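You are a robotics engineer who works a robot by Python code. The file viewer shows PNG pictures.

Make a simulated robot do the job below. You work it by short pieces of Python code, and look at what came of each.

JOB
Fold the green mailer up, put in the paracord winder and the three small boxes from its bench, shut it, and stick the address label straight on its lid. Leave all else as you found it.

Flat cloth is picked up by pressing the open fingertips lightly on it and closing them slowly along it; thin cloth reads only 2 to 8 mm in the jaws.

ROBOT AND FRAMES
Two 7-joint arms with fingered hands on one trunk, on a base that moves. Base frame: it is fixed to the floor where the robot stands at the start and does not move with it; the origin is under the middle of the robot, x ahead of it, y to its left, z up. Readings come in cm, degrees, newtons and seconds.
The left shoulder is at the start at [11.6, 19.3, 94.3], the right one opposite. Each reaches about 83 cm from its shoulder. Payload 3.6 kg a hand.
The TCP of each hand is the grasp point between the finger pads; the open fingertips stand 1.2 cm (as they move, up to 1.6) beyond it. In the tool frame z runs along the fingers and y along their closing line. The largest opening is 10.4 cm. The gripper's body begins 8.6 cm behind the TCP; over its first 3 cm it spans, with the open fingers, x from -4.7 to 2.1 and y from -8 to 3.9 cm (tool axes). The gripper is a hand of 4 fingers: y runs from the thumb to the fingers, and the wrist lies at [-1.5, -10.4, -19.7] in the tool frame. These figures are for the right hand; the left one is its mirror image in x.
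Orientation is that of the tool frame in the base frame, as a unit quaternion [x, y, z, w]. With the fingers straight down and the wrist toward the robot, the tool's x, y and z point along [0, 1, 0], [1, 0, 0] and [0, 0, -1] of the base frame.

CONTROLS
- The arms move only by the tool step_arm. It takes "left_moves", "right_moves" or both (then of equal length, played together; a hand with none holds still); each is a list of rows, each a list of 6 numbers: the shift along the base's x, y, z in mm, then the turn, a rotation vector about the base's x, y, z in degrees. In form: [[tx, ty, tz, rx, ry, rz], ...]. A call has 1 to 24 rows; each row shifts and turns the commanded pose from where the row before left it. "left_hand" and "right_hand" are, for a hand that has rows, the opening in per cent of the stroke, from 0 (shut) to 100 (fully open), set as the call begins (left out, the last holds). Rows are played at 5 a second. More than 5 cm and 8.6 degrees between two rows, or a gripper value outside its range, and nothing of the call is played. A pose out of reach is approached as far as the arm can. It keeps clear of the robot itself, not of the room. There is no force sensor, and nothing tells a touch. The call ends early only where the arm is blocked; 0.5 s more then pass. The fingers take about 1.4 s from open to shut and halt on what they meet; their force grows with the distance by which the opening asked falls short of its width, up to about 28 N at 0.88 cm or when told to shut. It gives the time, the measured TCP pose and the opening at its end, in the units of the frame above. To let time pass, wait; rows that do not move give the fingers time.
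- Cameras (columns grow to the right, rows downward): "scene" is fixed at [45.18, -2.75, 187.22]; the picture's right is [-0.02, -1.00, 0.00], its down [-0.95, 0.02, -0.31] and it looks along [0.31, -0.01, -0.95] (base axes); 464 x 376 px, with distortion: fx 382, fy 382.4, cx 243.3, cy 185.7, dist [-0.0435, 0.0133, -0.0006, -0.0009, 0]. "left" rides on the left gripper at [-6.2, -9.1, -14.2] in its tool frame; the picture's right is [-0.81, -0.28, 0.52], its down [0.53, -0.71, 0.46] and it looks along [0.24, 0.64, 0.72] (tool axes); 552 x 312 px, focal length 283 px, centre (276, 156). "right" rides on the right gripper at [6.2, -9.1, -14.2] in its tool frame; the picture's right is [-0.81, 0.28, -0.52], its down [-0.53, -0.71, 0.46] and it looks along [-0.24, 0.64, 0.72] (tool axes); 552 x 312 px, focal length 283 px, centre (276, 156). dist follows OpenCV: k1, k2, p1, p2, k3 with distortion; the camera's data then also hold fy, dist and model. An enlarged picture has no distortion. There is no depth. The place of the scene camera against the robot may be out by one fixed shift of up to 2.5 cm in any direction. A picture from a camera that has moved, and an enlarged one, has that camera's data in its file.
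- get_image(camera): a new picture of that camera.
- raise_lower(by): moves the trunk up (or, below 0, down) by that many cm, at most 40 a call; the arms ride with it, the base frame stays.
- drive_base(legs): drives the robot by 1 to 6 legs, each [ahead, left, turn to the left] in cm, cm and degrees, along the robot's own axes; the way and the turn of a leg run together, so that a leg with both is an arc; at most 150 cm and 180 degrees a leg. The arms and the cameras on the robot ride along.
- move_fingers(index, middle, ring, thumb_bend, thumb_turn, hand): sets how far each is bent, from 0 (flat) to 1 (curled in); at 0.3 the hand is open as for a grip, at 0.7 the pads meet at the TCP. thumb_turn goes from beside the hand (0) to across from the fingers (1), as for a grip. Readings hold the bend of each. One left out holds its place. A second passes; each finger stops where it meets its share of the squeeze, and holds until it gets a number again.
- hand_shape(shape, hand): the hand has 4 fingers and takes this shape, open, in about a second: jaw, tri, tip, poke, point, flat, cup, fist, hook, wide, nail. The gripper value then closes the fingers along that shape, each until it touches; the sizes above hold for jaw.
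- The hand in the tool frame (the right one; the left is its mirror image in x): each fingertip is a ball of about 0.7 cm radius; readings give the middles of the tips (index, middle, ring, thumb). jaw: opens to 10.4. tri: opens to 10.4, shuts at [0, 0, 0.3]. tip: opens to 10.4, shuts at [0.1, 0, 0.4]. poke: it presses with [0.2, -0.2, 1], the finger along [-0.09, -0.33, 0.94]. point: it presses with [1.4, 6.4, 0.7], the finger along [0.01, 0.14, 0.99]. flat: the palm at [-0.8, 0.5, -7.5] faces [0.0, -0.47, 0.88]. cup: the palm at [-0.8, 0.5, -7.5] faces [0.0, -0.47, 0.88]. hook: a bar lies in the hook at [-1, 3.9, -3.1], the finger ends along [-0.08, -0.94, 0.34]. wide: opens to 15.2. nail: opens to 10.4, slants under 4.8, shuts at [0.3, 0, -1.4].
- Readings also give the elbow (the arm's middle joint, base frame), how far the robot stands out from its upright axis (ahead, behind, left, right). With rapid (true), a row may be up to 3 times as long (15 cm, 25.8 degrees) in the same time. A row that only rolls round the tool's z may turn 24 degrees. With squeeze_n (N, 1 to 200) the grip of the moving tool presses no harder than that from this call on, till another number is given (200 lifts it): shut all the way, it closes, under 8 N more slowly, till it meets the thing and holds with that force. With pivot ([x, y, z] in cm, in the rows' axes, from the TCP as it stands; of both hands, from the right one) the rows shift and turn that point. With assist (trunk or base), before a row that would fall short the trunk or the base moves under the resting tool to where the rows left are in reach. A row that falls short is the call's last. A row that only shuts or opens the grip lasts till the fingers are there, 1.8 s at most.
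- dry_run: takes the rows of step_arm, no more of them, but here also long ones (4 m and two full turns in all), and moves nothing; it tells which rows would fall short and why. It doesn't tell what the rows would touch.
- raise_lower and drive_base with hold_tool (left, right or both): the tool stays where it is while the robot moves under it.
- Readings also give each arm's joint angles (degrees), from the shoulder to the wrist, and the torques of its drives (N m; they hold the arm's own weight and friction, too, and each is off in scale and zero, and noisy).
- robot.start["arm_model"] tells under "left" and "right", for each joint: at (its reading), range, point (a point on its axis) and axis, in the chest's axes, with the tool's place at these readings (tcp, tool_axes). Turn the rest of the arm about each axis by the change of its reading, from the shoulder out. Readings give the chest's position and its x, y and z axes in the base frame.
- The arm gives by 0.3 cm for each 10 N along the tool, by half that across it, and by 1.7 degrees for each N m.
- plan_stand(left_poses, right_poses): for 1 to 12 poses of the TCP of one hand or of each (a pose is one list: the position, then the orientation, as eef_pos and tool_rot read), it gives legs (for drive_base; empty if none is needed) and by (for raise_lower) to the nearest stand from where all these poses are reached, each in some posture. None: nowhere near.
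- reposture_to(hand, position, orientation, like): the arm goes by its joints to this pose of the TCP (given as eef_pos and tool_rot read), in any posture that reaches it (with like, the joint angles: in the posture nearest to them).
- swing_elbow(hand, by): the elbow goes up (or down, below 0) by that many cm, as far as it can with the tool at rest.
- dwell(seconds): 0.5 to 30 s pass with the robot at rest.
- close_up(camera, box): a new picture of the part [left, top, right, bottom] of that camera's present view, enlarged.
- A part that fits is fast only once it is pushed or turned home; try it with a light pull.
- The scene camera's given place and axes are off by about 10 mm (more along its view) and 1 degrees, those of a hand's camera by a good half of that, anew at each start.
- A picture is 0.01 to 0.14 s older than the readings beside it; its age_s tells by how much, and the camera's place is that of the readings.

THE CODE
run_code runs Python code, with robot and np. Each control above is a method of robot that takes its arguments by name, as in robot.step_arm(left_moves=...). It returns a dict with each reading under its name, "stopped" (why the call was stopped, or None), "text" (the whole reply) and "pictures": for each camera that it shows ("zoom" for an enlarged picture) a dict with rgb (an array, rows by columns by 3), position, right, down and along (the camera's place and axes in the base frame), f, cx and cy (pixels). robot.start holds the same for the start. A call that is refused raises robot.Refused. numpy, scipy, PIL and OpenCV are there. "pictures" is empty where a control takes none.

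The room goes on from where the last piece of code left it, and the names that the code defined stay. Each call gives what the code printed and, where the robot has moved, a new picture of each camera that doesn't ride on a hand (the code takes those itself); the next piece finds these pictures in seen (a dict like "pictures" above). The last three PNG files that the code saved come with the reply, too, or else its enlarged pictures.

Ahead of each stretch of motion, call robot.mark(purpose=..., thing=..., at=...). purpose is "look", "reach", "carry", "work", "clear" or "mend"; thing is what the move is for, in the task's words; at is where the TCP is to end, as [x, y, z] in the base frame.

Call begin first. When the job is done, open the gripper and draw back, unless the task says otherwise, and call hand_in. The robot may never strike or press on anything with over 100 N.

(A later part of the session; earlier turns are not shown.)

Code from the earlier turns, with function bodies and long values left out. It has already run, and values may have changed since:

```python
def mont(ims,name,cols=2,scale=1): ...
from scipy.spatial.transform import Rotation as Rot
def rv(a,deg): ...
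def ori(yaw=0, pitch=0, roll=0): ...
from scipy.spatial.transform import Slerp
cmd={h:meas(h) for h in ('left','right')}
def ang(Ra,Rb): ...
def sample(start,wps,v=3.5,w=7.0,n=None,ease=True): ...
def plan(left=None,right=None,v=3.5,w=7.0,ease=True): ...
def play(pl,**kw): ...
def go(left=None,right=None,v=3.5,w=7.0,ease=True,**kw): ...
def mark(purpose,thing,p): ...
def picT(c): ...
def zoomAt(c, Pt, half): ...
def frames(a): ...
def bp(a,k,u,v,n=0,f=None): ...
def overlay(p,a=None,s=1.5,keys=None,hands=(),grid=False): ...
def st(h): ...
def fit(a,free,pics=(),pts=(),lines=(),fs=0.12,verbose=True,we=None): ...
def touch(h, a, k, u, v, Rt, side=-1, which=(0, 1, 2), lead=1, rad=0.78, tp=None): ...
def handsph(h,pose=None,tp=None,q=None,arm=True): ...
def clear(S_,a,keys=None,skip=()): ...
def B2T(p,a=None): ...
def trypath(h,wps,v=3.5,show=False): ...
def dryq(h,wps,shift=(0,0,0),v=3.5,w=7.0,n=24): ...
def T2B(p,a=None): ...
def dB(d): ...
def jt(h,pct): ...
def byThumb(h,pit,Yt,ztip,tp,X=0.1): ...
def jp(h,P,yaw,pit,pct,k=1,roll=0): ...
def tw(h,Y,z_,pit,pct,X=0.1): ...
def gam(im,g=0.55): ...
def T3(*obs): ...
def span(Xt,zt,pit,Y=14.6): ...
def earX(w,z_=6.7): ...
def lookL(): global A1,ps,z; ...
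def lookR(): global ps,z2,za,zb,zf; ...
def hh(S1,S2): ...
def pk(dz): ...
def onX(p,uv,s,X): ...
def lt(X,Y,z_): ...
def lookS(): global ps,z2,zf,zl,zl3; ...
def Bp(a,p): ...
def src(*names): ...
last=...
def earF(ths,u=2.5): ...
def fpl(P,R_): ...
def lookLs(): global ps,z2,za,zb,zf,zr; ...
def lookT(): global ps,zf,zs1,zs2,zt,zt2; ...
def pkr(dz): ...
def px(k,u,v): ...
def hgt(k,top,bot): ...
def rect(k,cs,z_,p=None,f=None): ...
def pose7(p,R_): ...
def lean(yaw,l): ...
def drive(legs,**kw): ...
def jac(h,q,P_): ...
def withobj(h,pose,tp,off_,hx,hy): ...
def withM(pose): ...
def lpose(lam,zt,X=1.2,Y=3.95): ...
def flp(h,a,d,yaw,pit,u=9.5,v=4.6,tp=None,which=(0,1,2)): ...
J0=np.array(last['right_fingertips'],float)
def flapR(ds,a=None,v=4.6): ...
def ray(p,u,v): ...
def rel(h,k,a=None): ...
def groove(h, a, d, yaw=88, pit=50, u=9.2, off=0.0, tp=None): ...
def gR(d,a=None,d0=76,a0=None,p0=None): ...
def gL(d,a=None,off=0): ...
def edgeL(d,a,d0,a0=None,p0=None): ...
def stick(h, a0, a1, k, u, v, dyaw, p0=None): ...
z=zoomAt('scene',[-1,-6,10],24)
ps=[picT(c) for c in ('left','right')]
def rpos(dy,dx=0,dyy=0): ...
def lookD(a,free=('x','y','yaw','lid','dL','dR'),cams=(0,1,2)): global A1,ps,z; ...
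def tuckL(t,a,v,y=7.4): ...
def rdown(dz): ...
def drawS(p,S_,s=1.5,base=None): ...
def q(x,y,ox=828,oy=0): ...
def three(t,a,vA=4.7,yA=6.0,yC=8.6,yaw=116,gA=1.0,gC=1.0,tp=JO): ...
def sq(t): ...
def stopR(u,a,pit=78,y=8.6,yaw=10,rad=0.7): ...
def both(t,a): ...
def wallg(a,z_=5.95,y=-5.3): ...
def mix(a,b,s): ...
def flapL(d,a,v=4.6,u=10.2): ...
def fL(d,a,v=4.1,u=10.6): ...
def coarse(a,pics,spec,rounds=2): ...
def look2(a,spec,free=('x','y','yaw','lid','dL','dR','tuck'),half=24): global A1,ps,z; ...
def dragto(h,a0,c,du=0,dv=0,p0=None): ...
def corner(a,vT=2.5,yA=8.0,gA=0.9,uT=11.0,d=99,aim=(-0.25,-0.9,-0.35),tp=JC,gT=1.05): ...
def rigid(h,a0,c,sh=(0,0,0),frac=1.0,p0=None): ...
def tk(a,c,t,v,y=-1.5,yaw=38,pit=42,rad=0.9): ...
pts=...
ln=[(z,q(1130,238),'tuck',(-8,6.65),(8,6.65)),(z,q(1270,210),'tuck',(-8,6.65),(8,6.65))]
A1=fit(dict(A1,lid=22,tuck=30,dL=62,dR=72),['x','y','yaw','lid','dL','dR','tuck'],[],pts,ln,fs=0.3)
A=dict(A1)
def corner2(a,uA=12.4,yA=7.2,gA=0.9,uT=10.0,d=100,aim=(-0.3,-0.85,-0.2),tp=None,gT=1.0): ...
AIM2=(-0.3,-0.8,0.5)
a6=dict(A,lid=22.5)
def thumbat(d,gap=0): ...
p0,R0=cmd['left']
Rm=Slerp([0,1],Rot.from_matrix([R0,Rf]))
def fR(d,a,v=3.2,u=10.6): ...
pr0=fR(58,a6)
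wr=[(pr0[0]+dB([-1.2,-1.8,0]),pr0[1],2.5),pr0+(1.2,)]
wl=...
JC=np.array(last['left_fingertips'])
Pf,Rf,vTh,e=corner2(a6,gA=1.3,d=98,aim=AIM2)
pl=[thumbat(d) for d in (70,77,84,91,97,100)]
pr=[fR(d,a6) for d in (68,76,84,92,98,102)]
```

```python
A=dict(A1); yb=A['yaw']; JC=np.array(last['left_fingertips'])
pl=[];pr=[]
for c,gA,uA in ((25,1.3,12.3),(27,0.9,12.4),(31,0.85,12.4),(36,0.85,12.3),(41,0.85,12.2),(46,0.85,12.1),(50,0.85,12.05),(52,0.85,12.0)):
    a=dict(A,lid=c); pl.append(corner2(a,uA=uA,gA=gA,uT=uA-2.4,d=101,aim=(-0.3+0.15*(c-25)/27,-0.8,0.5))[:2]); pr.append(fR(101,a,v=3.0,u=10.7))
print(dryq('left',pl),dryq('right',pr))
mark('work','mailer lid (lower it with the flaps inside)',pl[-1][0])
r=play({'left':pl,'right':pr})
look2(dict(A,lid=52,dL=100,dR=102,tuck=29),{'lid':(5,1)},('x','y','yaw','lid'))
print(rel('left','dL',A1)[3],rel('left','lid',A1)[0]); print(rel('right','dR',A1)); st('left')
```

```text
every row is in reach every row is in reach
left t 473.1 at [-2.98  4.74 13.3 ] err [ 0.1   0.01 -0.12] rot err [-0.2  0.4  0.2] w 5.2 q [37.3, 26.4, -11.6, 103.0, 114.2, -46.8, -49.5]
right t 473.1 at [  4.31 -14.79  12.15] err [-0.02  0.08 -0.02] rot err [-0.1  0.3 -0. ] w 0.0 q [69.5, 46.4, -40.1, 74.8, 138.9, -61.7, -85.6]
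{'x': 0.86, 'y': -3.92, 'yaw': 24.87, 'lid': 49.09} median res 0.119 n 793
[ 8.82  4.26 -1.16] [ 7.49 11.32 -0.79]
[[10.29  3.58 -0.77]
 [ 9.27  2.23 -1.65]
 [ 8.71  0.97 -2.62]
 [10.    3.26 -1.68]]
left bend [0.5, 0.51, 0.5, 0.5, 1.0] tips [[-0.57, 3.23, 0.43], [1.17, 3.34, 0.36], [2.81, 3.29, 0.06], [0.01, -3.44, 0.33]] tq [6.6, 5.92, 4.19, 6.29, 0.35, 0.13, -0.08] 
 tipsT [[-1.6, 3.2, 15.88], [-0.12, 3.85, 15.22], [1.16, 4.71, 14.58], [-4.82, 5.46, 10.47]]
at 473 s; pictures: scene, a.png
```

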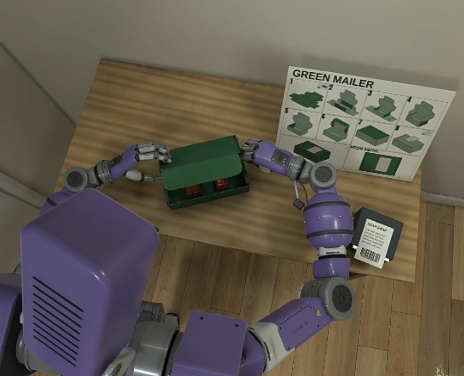

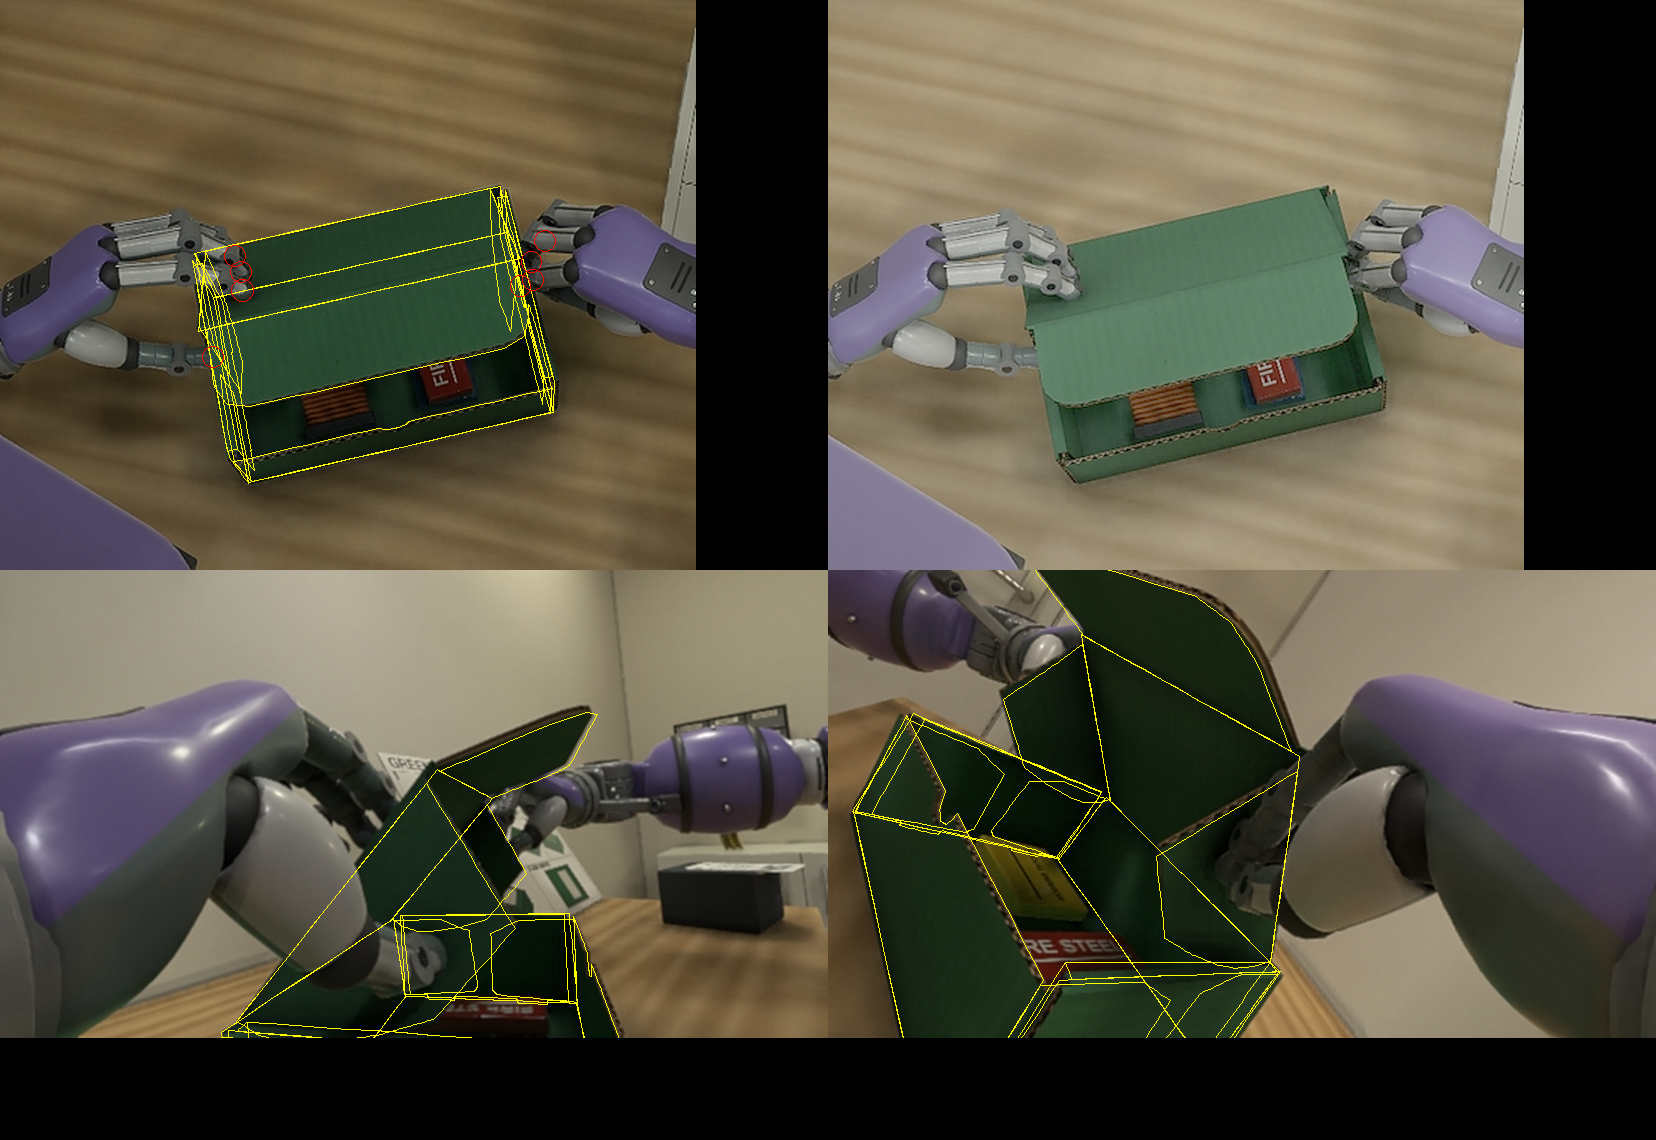

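```python
A=dict(A1,tuck=28); yb=A['yaw']; JR=np.array(last['right_fingertips']); print(JR)
JRm=(JR+J0)/2
def tk(a,c,t,vdef=None,y=0.5,lean_=22,rad=0.88,yaw=55,pit=38):
    b=dict(a,lid=c,tuck=t); o,U,V,N=frames(b)['tuck']; R_=rv(dB([0,1,0]),-lean_)@ori(a['yaw']+yaw,pit); T_=JRm@R_.T
    dv,dn=(T_[1]-T_[2])@V,(T_[1]-T_[2])@N; nm=-0.88+dn
    v=6.65+np.sqrt(0.8**2-nm**2)-dv if abs(nm)<0.8 else 6.65-dv
    if vdef is not None: v=vdef
    return o+U*y+V*v-N*rad-T_[2],R_,v,nm
for t in (28,40,50,60,70,80): 
    x=tk(A,50,t); print(t,round(x[2],2),round(x[3],2),T2B(x[0]).round(1),clear(handsph('right',x[:2],tp=JRm,arm=False),dict(A,lid=50,tuck=t),['tuck'],skip=('f1','f2')))
hov=tk(A,49,28,rad=2.4); hov=(hov[0]+dB([-0.8,0,0]),hov[1]); p1,R1=cmd['right']
wr=[(p1+dB([-0.5,-2.2,0.8]),R1,1.5),(p1+dB([-3,-3.6,4.8]),R1,3),(B2T([-8.5,-11,21]),Slerp([0,1],Rot.from_matrix([R1,hov[1]]))(0.5).as_matrix()),(hov[0]+dB([-0.5,-3.5,0.8]),hov[1]),hov+(2.5,)]
end=[tk(A,50,t)[:2] for t in (28,50,70)]+[tk(A,50,85,5.2,lean_=18)[:2],tk(A,50,101,4.7,lean_=14)[:2],tk(A,73,101,4.2,lean_=10)[:2]]
print(dryq('right',wr+end)); Q=trypath('right',wr+end)
for i,x in enumerate(sample(cmd['right'],wr)): print(i,T2B(x[0]).round(1),clear(handsph('right',x,tp=J0,arm=False),dict(A,dR=89))[:2])
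for x,c,t in zip(end[3:],(50,50,73),(85,101,101)): S_=handsph('right',x,tp=JRm,arm=False); print(c,t,T2B(x[0]).round(1),clear(S_,dict(A,lid=c,tuck=t))[:3],min(s_[0][2]-s_[1] for s_ in S_))
ti=cmd['left'][0]+cmd['left'][1]@JC[0]; Q_=rv(dB([1,0,0]),22); Ll=(ti+Q_@(cmd['left'][0]-ti),Q_@cmd['left'][1])
print('left thumb',T2B(Ll[0]+Ll[1]@JC[3]).round(1),clear(handsph('left',Ll,arm=False),dict(A,dL=89))[:4],dryq('left',[Ll,rigid('left',A,73,frac=0.6,p0=Ll)]))
L2=rigid('left',A,74,frac=0.6,p0=Ll); print(T2B(L2[0]+L2[1]@JC[3]).round(1),clear(handsph('left',L2,arm=False),dict(A,dL=89,lid=74,tuck=100))[:4],hh(handsph('left',L2,arm=False),handsph('right',end[-1],arm=False)))
```

```text
[[ 0.72  0.23  0.4 ]
 [-1.19  0.34  0.41]
 [-2.83  0.42  0.02]
 [-0.11 -0.24  0.09]]
28 6.65 0.17 [-10.5   1.8  19.1] [(1.3, 'tuck', 'thumb')]
40 6.47 -0.01 [-10.8   1.8  17.7] [(1.3, 'tuck', 'thumb')]
50 6.31 -0.19 [-10.8   1.8  16.6] [(1.2, 'tuck', 'thumb')]
60 6.13 -0.4 [-10.5   1.8  15.6] [(1.2, 'tuck', 'thumb')]
70 5.88 -0.62 [-10.1   1.8  14.6] [(1.1, 'tuck', 'thumb')]
80 5.34 -0.84 [-9.3  1.8 14. ] [(0.8, 'tuck', 'thumb')]
every row is in reach
right n 15 maxerr 0.0 at 4 maxstep [ 7.  4.  6. 10.  5.  6.  9.] min [ 43.  46. -39.  72. 126. -66. -92.] max [ 70.  62. -21. 123. 144. -37. -81.] end [ 46.  51. -35. 109. 126. -43. -86.]
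0 [ -1.6 -12.   12.4] [(-0.1, 'dR', 'f0'), (1.0, 'lid', 'f0')]
1 [ -1.9 -13.3  12.9] [(1.2, 'dR', 'f0'), (2.2, 'lid', 'f0')]
2 [ -3.1 -14.2  14.8] [(2.2, 'dR', 'f0'), (3.0, 'lid', 'f0')]
3 [ -4.6 -14.8  17.1] [(3.5, 'tuck', 'f0'), (3.7, 'lid', 'f0')]
4 [ -6.5 -13.   19. ] [(1.4, 'tuck', 'f0'), (3.9, 'lid', 'f1')]
5 [ -8.4 -11.1  20.9] [(1.1, 'tuck', 'f0'), (5.4, 'lid', 'f2')]
6 [-9.4 -7.9 21.2] [(0.7, 'tuck', 'thumb'), (6.0, 'lid', 'f2')]
7 [-10.3  -4.7  21.4] [(1.5, 'tuck', 'f1'), (7.0, 'lid', 'f2')]
8 [-11.1  -1.6  21.6] [(2.1, 'tuck', 'f1'), (7.9, 'lid', 'f2')]
9 [-10.8   0.7  21.1] [(1.5, 'tuck', 'f1'), (7.3, 'lid', 'f2')]
10 [-10.6   1.8  20.8] [(1.2, 'tuck', 'f1'), (7.0, 'lid', 'f2')]
50 85 [-9.   1.8 13.8] [(0.2, 'tuck', 'f2'), (4.4, 'lid', 'f2'), (5.6, 'F', 'thumb')] 12.51516088501183
50 101 [-7.9  1.8 13.2] [(0.2, 'tuck', 'f2'), (3.2, 'lid', 'f2'), (4.9, 'F', 'thumb')] 12.114542051665827
73 101 [-9.4  1.8  8. ] [(0.2, 'F', 'f1'), (0.2, 'tuck', 'f2'), (1.4, 'lid', 'f2')] 6.906383063456458
left thumb [-1.2 12.8 12.2] [(0.1, 'lid', 'f0'), (1.4, 'dL', 'thumb'), (2.3, 'tuck', 'f0'), (4.2, 'oL', 'thumb')] every row is in reach
[-3.2 12.8  7.9] [(0.1, 'lid', 'f0'), (0.6, 'oL', 'thumb'), (0.6, 'sL', 'thumb'), (1.0, 'eFL', 'thumb')] (np.float64(6.9), 'f0', 'f1')
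at 473 s; pictures: scene
```

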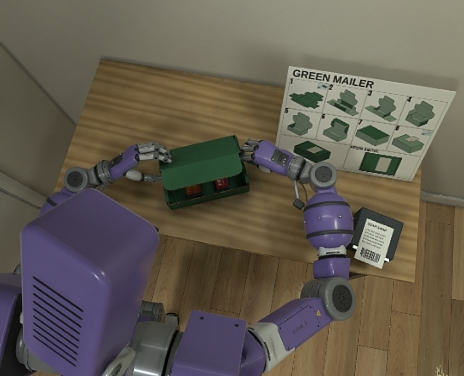

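```python
ps=[picT(c) for c in ('left','right')]; z=zoomAt('scene',[A['x']+1,A['y']+1,10],24)
mont([overlay(z,A,1.5,hands=['left','right']),gam(overlay(z,None,1.5)),overlay(ps[0],A,1.5),overlay(ps[1],A,1.5)],'a.png')
st('left');st('right')
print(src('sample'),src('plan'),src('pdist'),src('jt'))
print(JRm,J0)
```

```text
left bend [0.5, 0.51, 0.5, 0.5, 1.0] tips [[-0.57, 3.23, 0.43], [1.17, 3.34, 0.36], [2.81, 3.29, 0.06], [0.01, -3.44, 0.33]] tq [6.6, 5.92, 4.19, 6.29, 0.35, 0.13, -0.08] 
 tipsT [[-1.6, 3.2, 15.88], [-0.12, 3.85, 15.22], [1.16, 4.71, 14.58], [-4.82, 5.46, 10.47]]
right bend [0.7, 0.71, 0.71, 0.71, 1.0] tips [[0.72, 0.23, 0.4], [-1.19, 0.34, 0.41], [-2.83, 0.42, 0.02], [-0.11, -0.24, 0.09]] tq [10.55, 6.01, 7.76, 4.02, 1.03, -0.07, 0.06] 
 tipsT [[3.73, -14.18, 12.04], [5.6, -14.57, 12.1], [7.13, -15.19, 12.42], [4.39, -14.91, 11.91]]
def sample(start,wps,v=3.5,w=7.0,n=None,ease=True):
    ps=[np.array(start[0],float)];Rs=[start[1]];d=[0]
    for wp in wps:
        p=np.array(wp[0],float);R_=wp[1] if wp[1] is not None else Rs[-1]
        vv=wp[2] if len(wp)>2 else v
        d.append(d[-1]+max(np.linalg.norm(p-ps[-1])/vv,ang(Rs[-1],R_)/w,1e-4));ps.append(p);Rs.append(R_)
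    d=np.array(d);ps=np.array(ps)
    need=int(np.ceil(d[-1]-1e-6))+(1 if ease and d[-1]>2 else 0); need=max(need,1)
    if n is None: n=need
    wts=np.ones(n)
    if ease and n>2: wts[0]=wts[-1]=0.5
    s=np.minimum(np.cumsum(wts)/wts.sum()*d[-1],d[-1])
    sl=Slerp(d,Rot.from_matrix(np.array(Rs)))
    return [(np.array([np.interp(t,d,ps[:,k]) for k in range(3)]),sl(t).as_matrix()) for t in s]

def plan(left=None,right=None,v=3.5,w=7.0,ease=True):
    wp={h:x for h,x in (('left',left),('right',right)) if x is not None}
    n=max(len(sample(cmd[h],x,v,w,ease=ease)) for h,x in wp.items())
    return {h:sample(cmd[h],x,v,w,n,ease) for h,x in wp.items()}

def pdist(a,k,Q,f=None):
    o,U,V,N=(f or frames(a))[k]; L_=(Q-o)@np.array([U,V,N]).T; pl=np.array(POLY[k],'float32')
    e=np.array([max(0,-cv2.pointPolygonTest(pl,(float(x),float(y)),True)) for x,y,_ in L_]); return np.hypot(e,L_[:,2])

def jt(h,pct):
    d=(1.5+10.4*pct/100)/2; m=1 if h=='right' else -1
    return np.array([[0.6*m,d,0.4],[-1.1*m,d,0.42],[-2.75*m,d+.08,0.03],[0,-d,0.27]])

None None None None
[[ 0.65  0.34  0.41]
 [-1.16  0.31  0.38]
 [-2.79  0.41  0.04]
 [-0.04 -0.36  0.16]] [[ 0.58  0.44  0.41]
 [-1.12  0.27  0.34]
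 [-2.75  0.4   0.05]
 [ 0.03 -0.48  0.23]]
at 473 s; pictures: a.png
```

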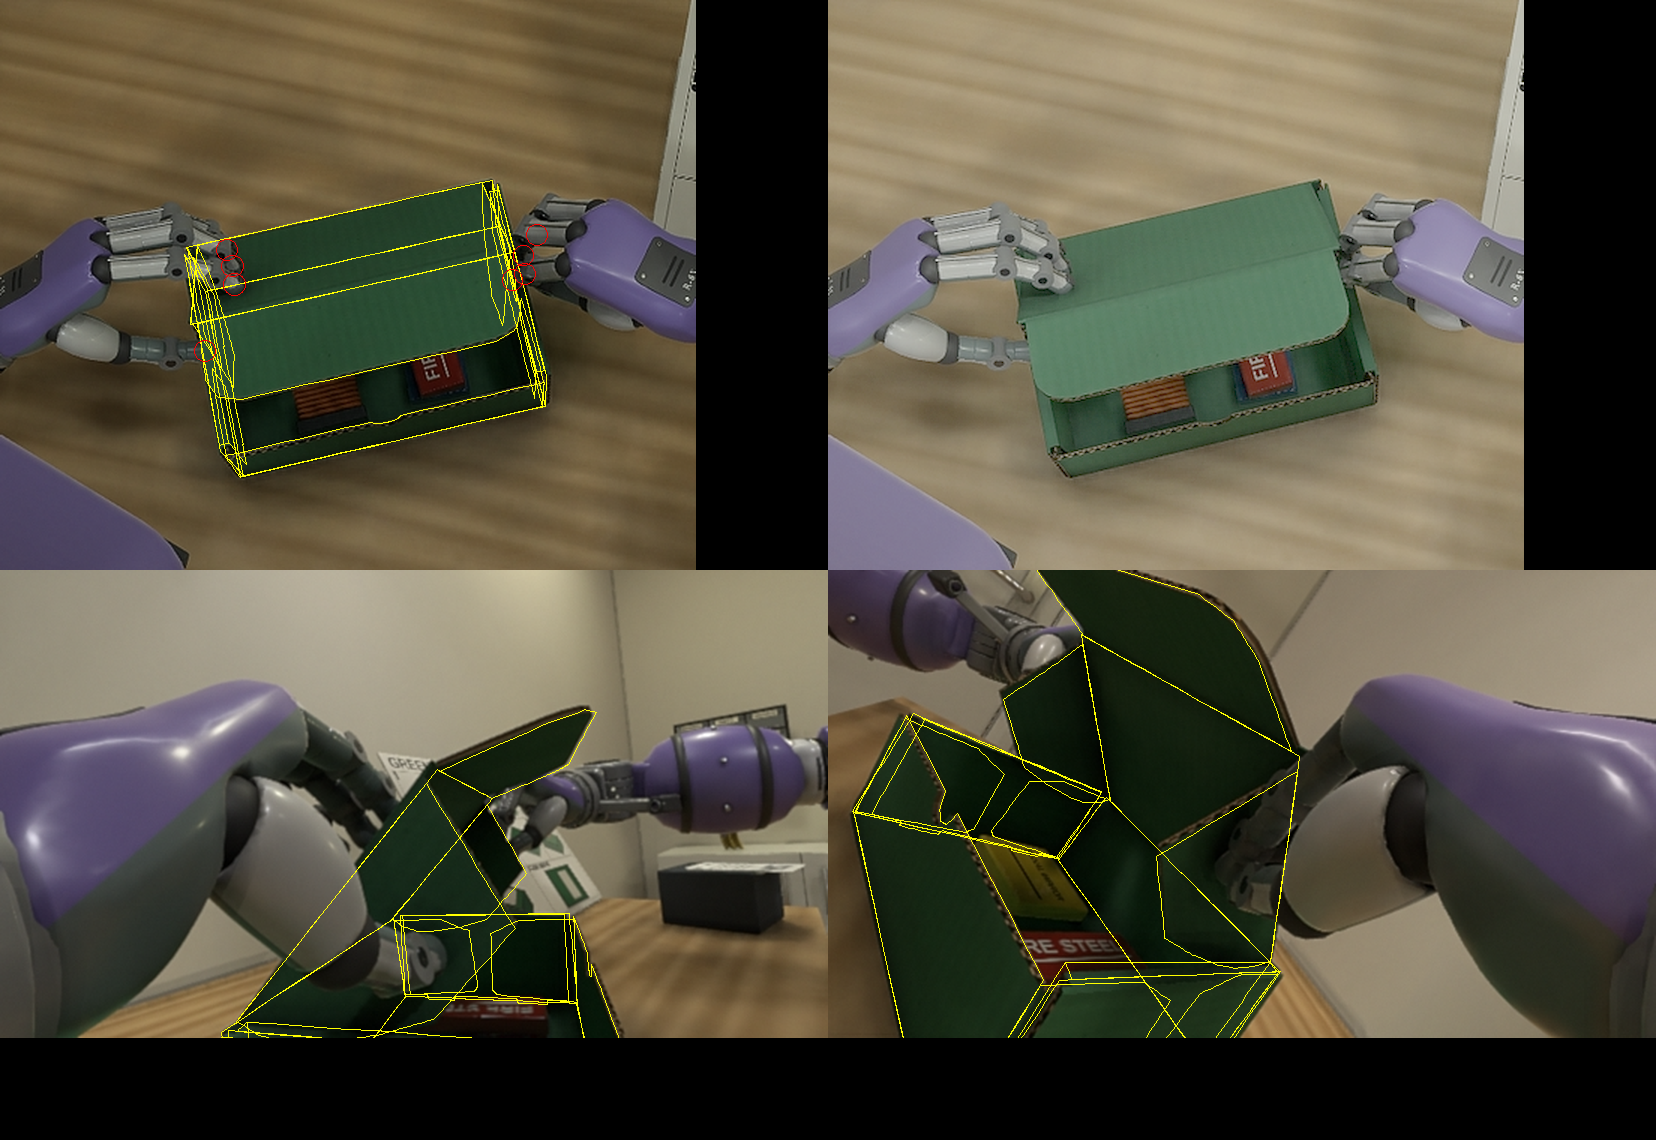

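```python
wr2=[(np.array(w_[0])+np.array(d),)+tuple(w_[1:]) for w_,d in zip(wr,[(0,0,0),(0.2,-0.6,0.6),(0,-0.6,1.3),(0,0,0.8),(0,0,0)])]
pl=plan(left=[Ll],right=wr2)
print(len(pl['right']))
for (p,R_),(pL,RL) in zip(pl['right'],pl['left']):
    print(p.round(1),clear(handsph('right',(p,R_),arm=False),A,['tuck','lid','dR','oR','F'])[:2],clear(handsph('left',(pL,RL),arm=False),A,['tuck','lid','dL','oL','sL'])[:3])
print(dryq('right',wr2),dryq('left',[Ll]))
```

```text
12
[  4.5 -15.5  12.4] [(0.7, 'dR', 'f0'), (1.1, 'lid', 'f0')] [(0.1, 'lid', 'f0'), (0.5, 'dL', 'thumb'), (2.3, 'tuck', 'f0')]
[  4.7 -16.8  12.9] [(1.9, 'dR', 'f0'), (2.2, 'lid', 'f0')] [(0.1, 'lid', 'f0'), (0.7, 'dL', 'thumb'), (2.3, 'tuck', 'f0')]
[  4.3 -18.2  14.7] [(2.9, 'dR', 'f0'), (3.1, 'lid', 'f0')] [(0.1, 'lid', 'f0'), (0.8, 'dL', 'thumb'), (2.3, 'tuck', 'f0')]
[  3.5 -19.6  16.9] [(4.0, 'lid', 'f0'), (4.0, 'tuck', 'f0')] [(0.1, 'lid', 'f0'), (1.0, 'dL', 'thumb'), (2.3, 'tuck', 'f0')]
[  1.7 -19.4  19. ] [(2.9, 'tuck', 'f0'), (4.4, 'lid', 'f1')] [(0.1, 'lid', 'f0'), (1.1, 'dL', 'thumb'), (2.3, 'tuck', 'f0')]
[ -0.7 -18.6  21. ] [(2.1, 'tuck', 'f0'), (5.4, 'lid', 'f1')] [(0.1, 'lid', 'f0'), (1.3, 'dL', 'thumb'), (2.3, 'tuck', 'f0')]
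[ -2.9 -17.2  22.3] [(2.3, 'tuck', 'f0'), (6.6, 'lid', 'f2')] [(0.1, 'lid', 'f0'), (1.4, 'dL', 'thumb'), (2.3, 'tuck', 'f0')]
[ -4.9 -14.7  22.4] [(2.1, 'tuck', 'thumb'), (7.1, 'lid', 'f2')] [(0.1, 'lid', 'f0'), (1.5, 'dL', 'thumb'), (2.3, 'tuck', 'f0')]
[ -6.9 -12.2  22.4] [(2.5, 'tuck', 'f1'), (7.8, 'lid', 'f2')] [(0.1, 'lid', 'f0'), (1.7, 'dL', 'thumb'), (2.3, 'tuck', 'f0')]
[-8.6 -9.7 22.2] [(2.6, 'tuck', 'f1'), (8.2, 'lid', 'f2')] [(0.1, 'lid', 'f0'), (1.8, 'dL', 'thumb'), (2.3, 'tuck', 'f0')]
[-9.2 -7.7 21.3] [(1.6, 'tuck', 'f1'), (7.4, 'lid', 'f2')] [(0.1, 'lid', 'f0'), (1.9, 'dL', 'thumb'), (2.3, 'tuck', 'f0')]
[-9.5 -6.7 20.8] [(1.2, 'tuck', 'f1'), (7.0, 'lid', 'f2')] [(0.1, 'lid', 'f0'), (2.0, 'dL', 'thumb'), (2.3, 'tuck', 'f0')]
every row is in reach every row is in reach
at 473 s; pictures: scene
```

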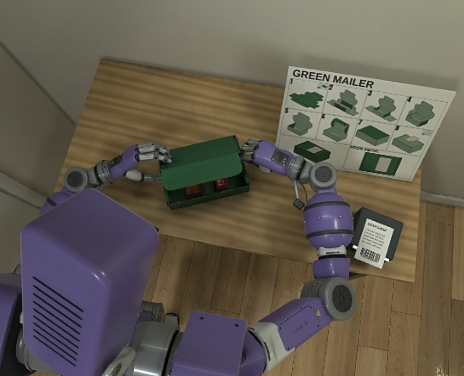

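```python
mark('reach','tuck flap of the mailer lid',wr2[-1][0])
r=go(left=[Ll],right=wr2)
look2(A,{'lid':(6,2),'tuck':(10,5)},free=('x','y','yaw','lid','tuck'))
print({k:round(float(A1[k]),2) for k in ('x','y','yaw','lid','tuck')}); st('right')
```

```text
left t 476.1 at [-3.28  5.5  14.1 ] err [ 0.15  0.02 -0.25] rot err [-0.2  0.   0.1] w 5.06 q [50.2, 42.8, -24.6, 113.3, 91.1, -44.0, -13.7]
right t 476.1 at [-9.61 -6.78 21.08] err [-0.06 -0.04  0.26] rot err [ 0.2 -0.  -0.2] w 0.0 q [47.8, 59.9, -25.6, 123.9, 133.7, -36.6, -84.4]
{'x': 0.78, 'y': -3.94, 'yaw': 24.44, 'lid': 59.15, 'tuck': 0.85} median res 0.096 n 836
{'x': 0.78, 'y': -3.94, 'yaw': 24.44, 'lid': 59.15, 'tuck': 0.85}
right bend [0.7, 0.71, 0.71, 0.71, 1.0] tips [[0.72, 0.23, 0.4], [-1.19, 0.34, 0.41], [-2.83, 0.42, 0.02], [-0.11, -0.24, 0.09]] tq [6.17, 8.85, 8.1, 3.58, 0.72, 0.61, 0.11] 
 tipsT [[-10.16, -6.19, 20.79], [-8.39, -6.5, 21.45], [-7.01, -7.07, 22.25], [-9.45, -6.9, 20.88]]
at 476 s; pictures: scene, a.png
```

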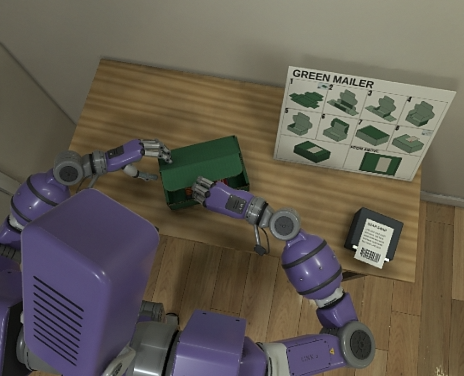

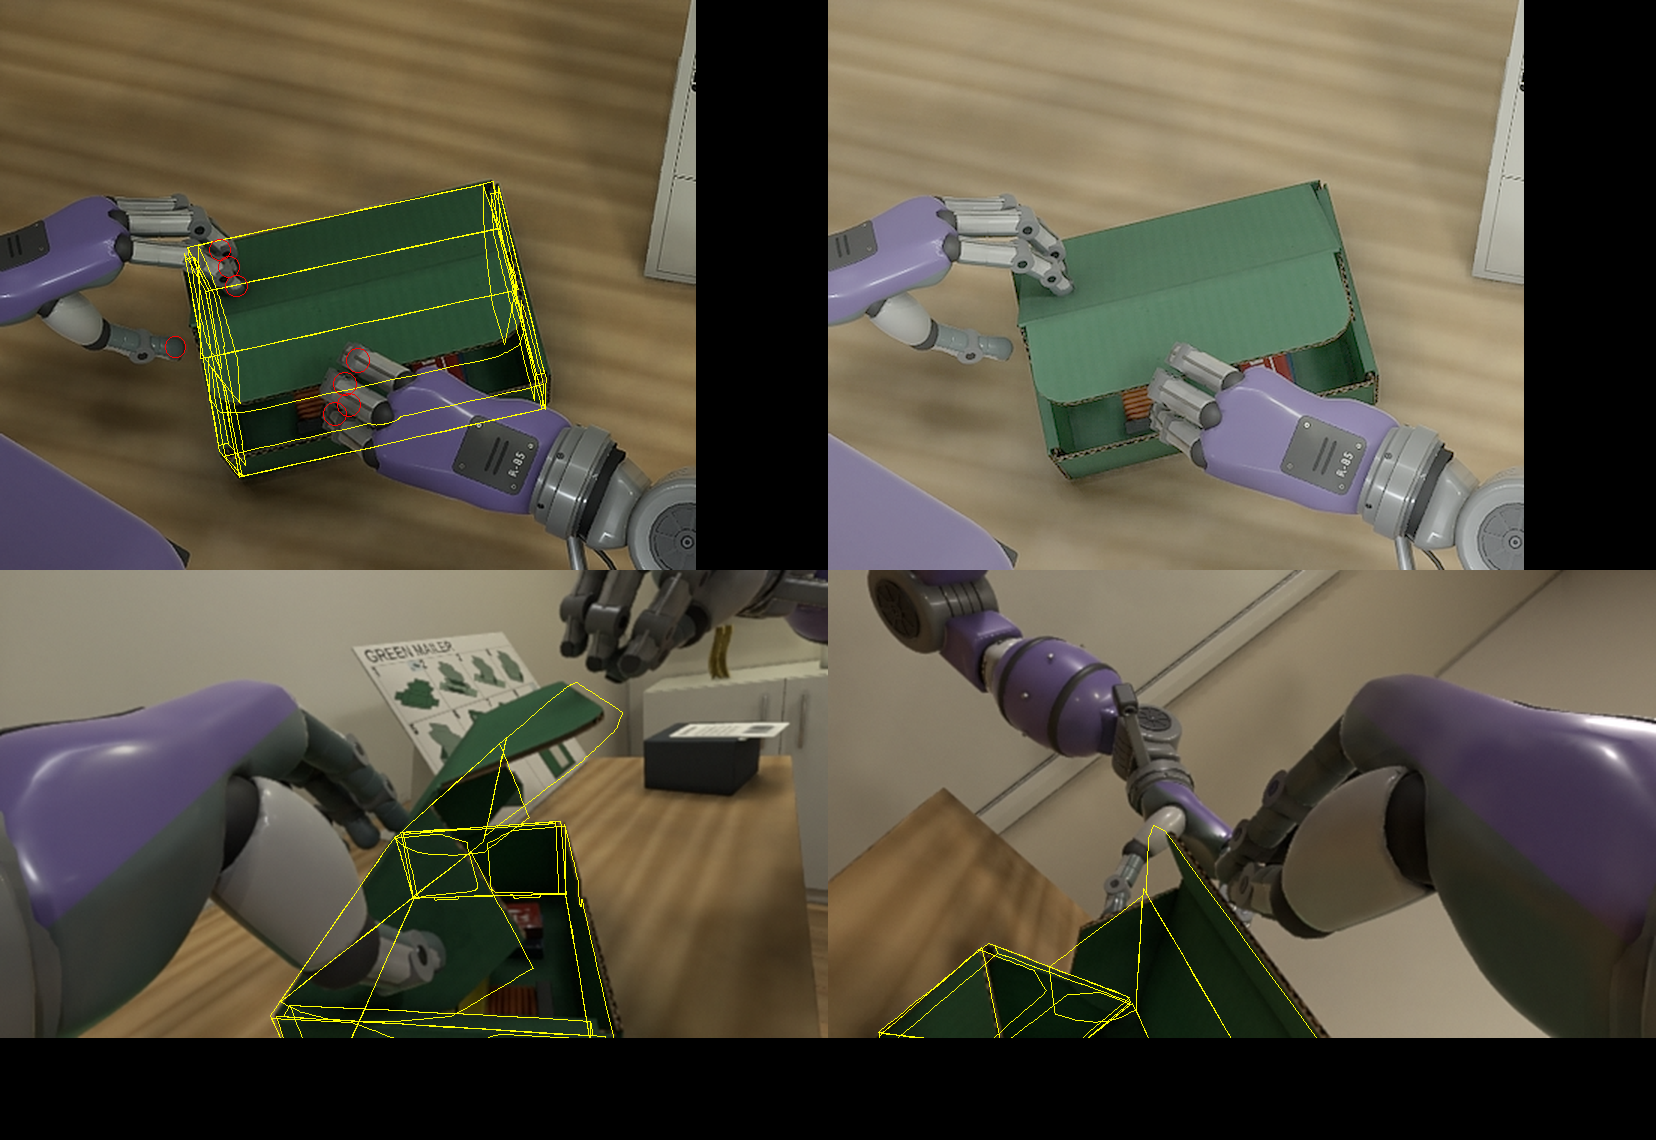

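```python
A1=fit(dict(A,lid=50),['x','y','yaw','lid','tuck','dL','dR'],[z]+ps)
mont([overlay(z,A1,1.5,hands=['left','right']),gam(overlay(z,None,1.5)),overlay(ps[0],A1,1.5,hands=['right']),overlay(ps[1],A1,1.5)],'a.png')
for t in (28,50,70): 
    p,R_,v,nm=tk(A1,50,t); print(t,p,v,nm)
print(cmd['right'][0])
```

```text
{'x': 0.78, 'y': -3.94, 'yaw': 24.44, 'lid': 57.48, 'tuck': 6.03, 'dL': 97.34, 'dR': 102.0} median res 0.097 n 836
28 [-9.54 -6.64 19.09] 6.653001049696266 0.17161925692644087
50 [-9.77 -6.74 16.63] 6.309842673200164 -0.19653960337713394
70 [-9.16 -6.46 14.62] 5.874276307760359 -0.6193283985044725
[-9.55 -6.74 20.82]
at 476 s; pictures: a.png
```

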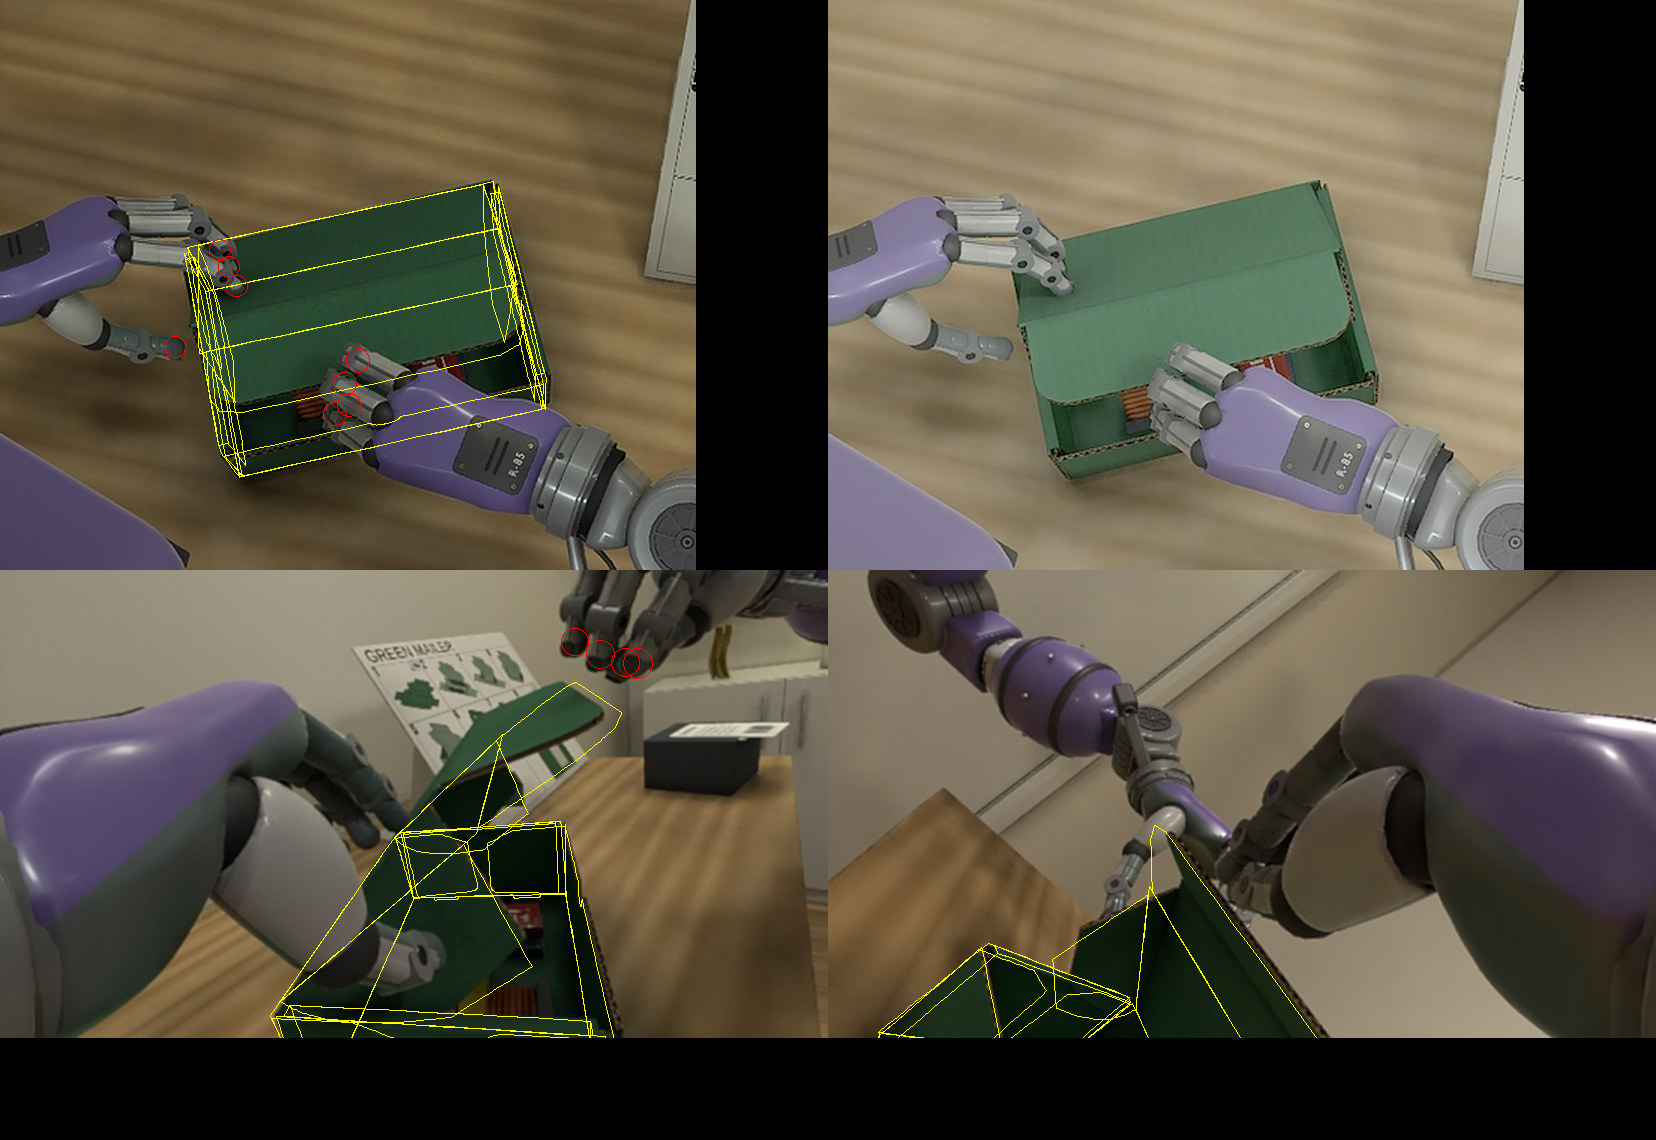

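```python
A.update(x=0.78,y=-3.94,yaw=24.44)
A1=dict(A,lid=50.6,tuck=27)
mont([overlay(z,A1,1.5,hands=['left','right']),gam(overlay(ps[0],None,1.5)),overlay(ps[0],A1,1.5,hands=['right']),overlay(ps[1],A1,1.5)],'a.png')
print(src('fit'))
```

```text
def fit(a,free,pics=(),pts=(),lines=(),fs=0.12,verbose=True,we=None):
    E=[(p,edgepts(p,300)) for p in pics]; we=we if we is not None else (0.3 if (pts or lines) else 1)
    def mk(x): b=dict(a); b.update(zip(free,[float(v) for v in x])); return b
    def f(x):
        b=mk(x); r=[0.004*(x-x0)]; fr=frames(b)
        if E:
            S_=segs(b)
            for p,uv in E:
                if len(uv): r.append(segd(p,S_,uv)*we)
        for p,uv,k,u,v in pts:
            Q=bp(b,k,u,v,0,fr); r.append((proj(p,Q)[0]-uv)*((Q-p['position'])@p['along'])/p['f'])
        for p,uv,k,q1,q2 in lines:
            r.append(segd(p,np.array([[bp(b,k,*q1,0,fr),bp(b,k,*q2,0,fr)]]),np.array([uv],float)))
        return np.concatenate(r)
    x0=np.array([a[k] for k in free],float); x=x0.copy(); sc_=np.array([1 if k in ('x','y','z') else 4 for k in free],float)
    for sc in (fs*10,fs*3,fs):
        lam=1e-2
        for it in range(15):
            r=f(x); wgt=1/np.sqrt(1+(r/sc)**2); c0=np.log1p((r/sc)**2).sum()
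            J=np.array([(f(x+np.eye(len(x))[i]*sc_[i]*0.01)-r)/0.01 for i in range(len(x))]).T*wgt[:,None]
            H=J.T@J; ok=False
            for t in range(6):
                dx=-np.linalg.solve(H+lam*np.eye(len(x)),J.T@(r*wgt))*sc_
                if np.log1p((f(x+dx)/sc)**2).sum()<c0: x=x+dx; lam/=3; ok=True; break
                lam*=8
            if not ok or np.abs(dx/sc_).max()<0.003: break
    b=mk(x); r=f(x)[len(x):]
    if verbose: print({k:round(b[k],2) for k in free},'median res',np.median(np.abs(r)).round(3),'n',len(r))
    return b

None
at 476 s; pictures: a.png
```

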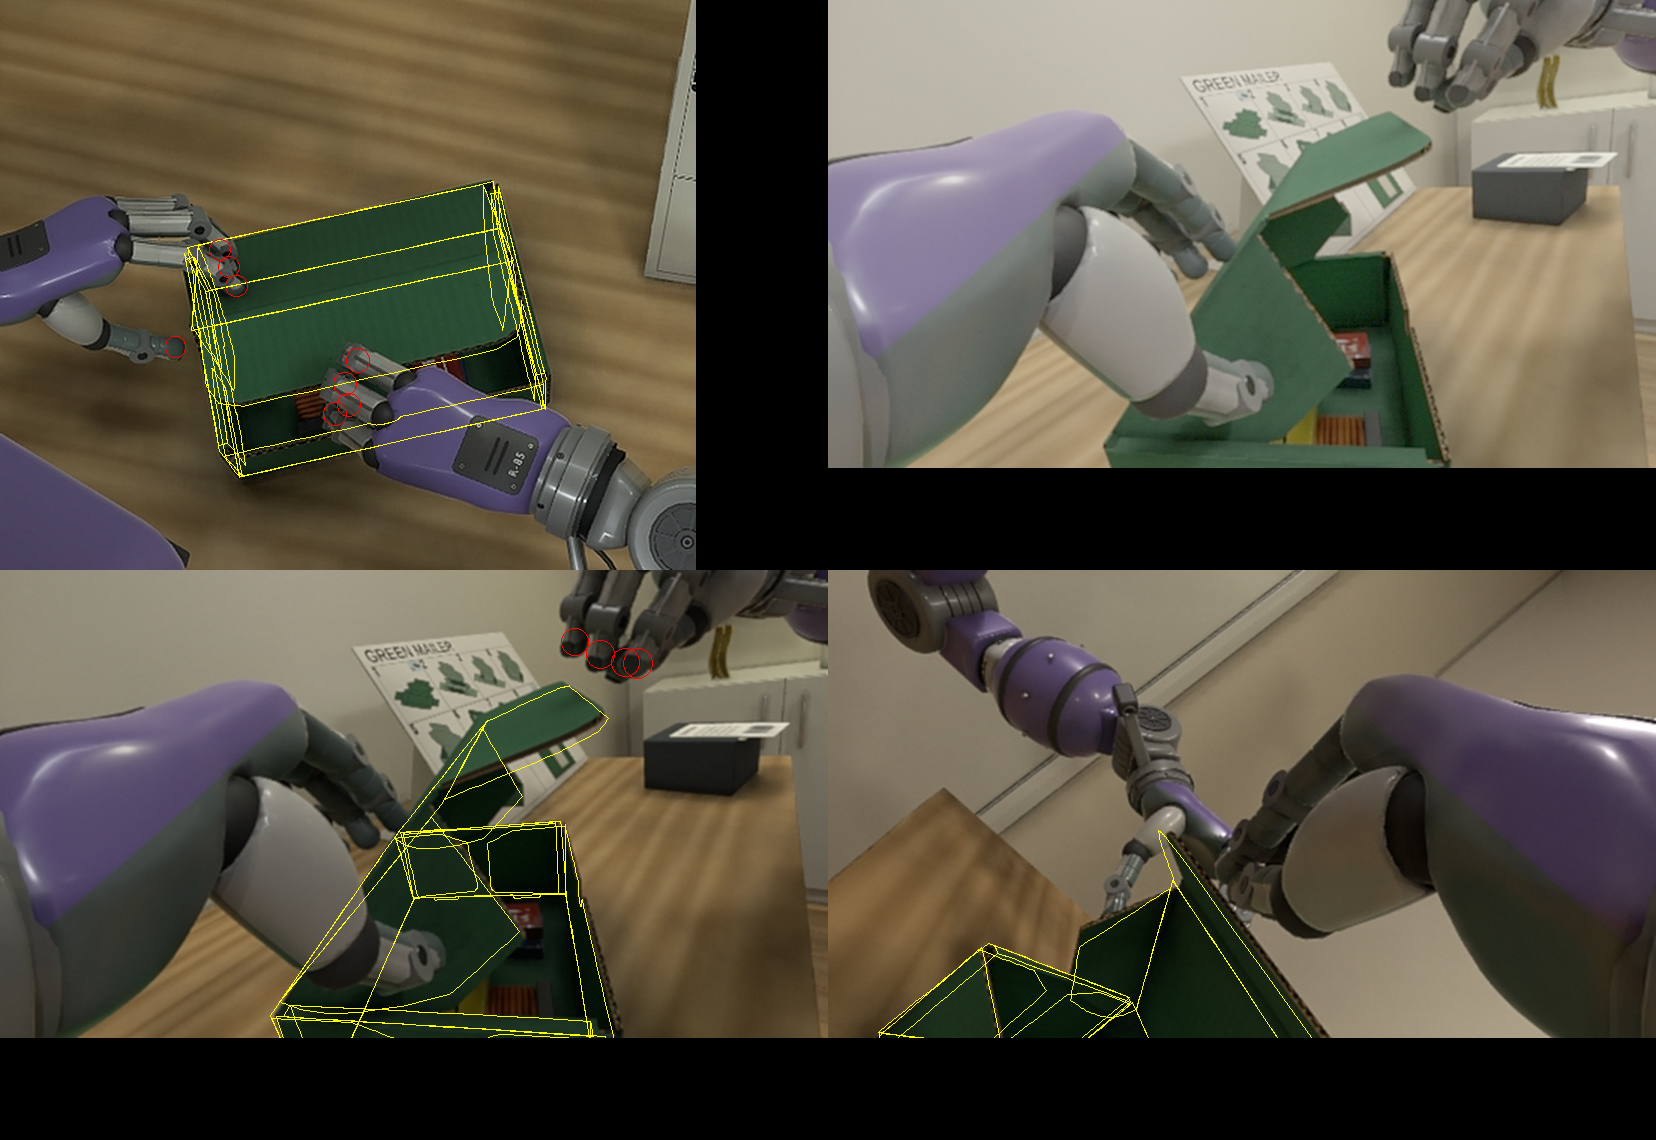

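```python
A.update(lid=49.8,tuck=28)
wps=[tk(A,50,28)[:2]+(1.0,)]+[tk(A,50,t)[:2]+(0.6,) for t in (37,46,55)]
print(dryq('right',wps))
mark('work','tuck flap of the mailer lid',wps[-1][0])
r=go(right=wps)
def show(a):
    global ps,z
    ps=[picT(c) for c in ('left','right')]; z=zoomAt('scene',[a['x']+1,a['y']+1,10],24)
    mont([overlay(z,a,1.5,hands=['left','right']),gam(overlay(ps[0],None,1.5)),overlay(ps[0],a,1.5,hands=['right']),overlay(ps[1],a,1.5)],'a.png')
show(dict(A,lid=50,tuck=55)); st('right')
```

```text
every row is in reach
right t 478.1 at [-9.67 -6.67 16.16] err [0.03 0.04 0.07] rot err [ 0.2 -0.2  0.1] w 0.0 q [40.9, 55.6, -24.8, 120.1, 132.7, -39.2, -92.3]
right bend [0.7, 0.71, 0.71, 0.7, 1.0] tips [[0.59, 0.47, 0.36], [-1.19, 0.34, 0.41], [-2.8, 0.39, 0.1], [-0.09, -0.27, 0.25]] tq [5.11, 8.03, 6.98, 2.98, 0.39, 0.42, 0.04] 
 tipsT [[-10.13, -5.98, 16.11], [-8.45, -6.4, 16.54], [-7.07, -6.92, 17.26], [-9.47, -6.69, 15.84]]
at 478 s; pictures: scene, a.png
```

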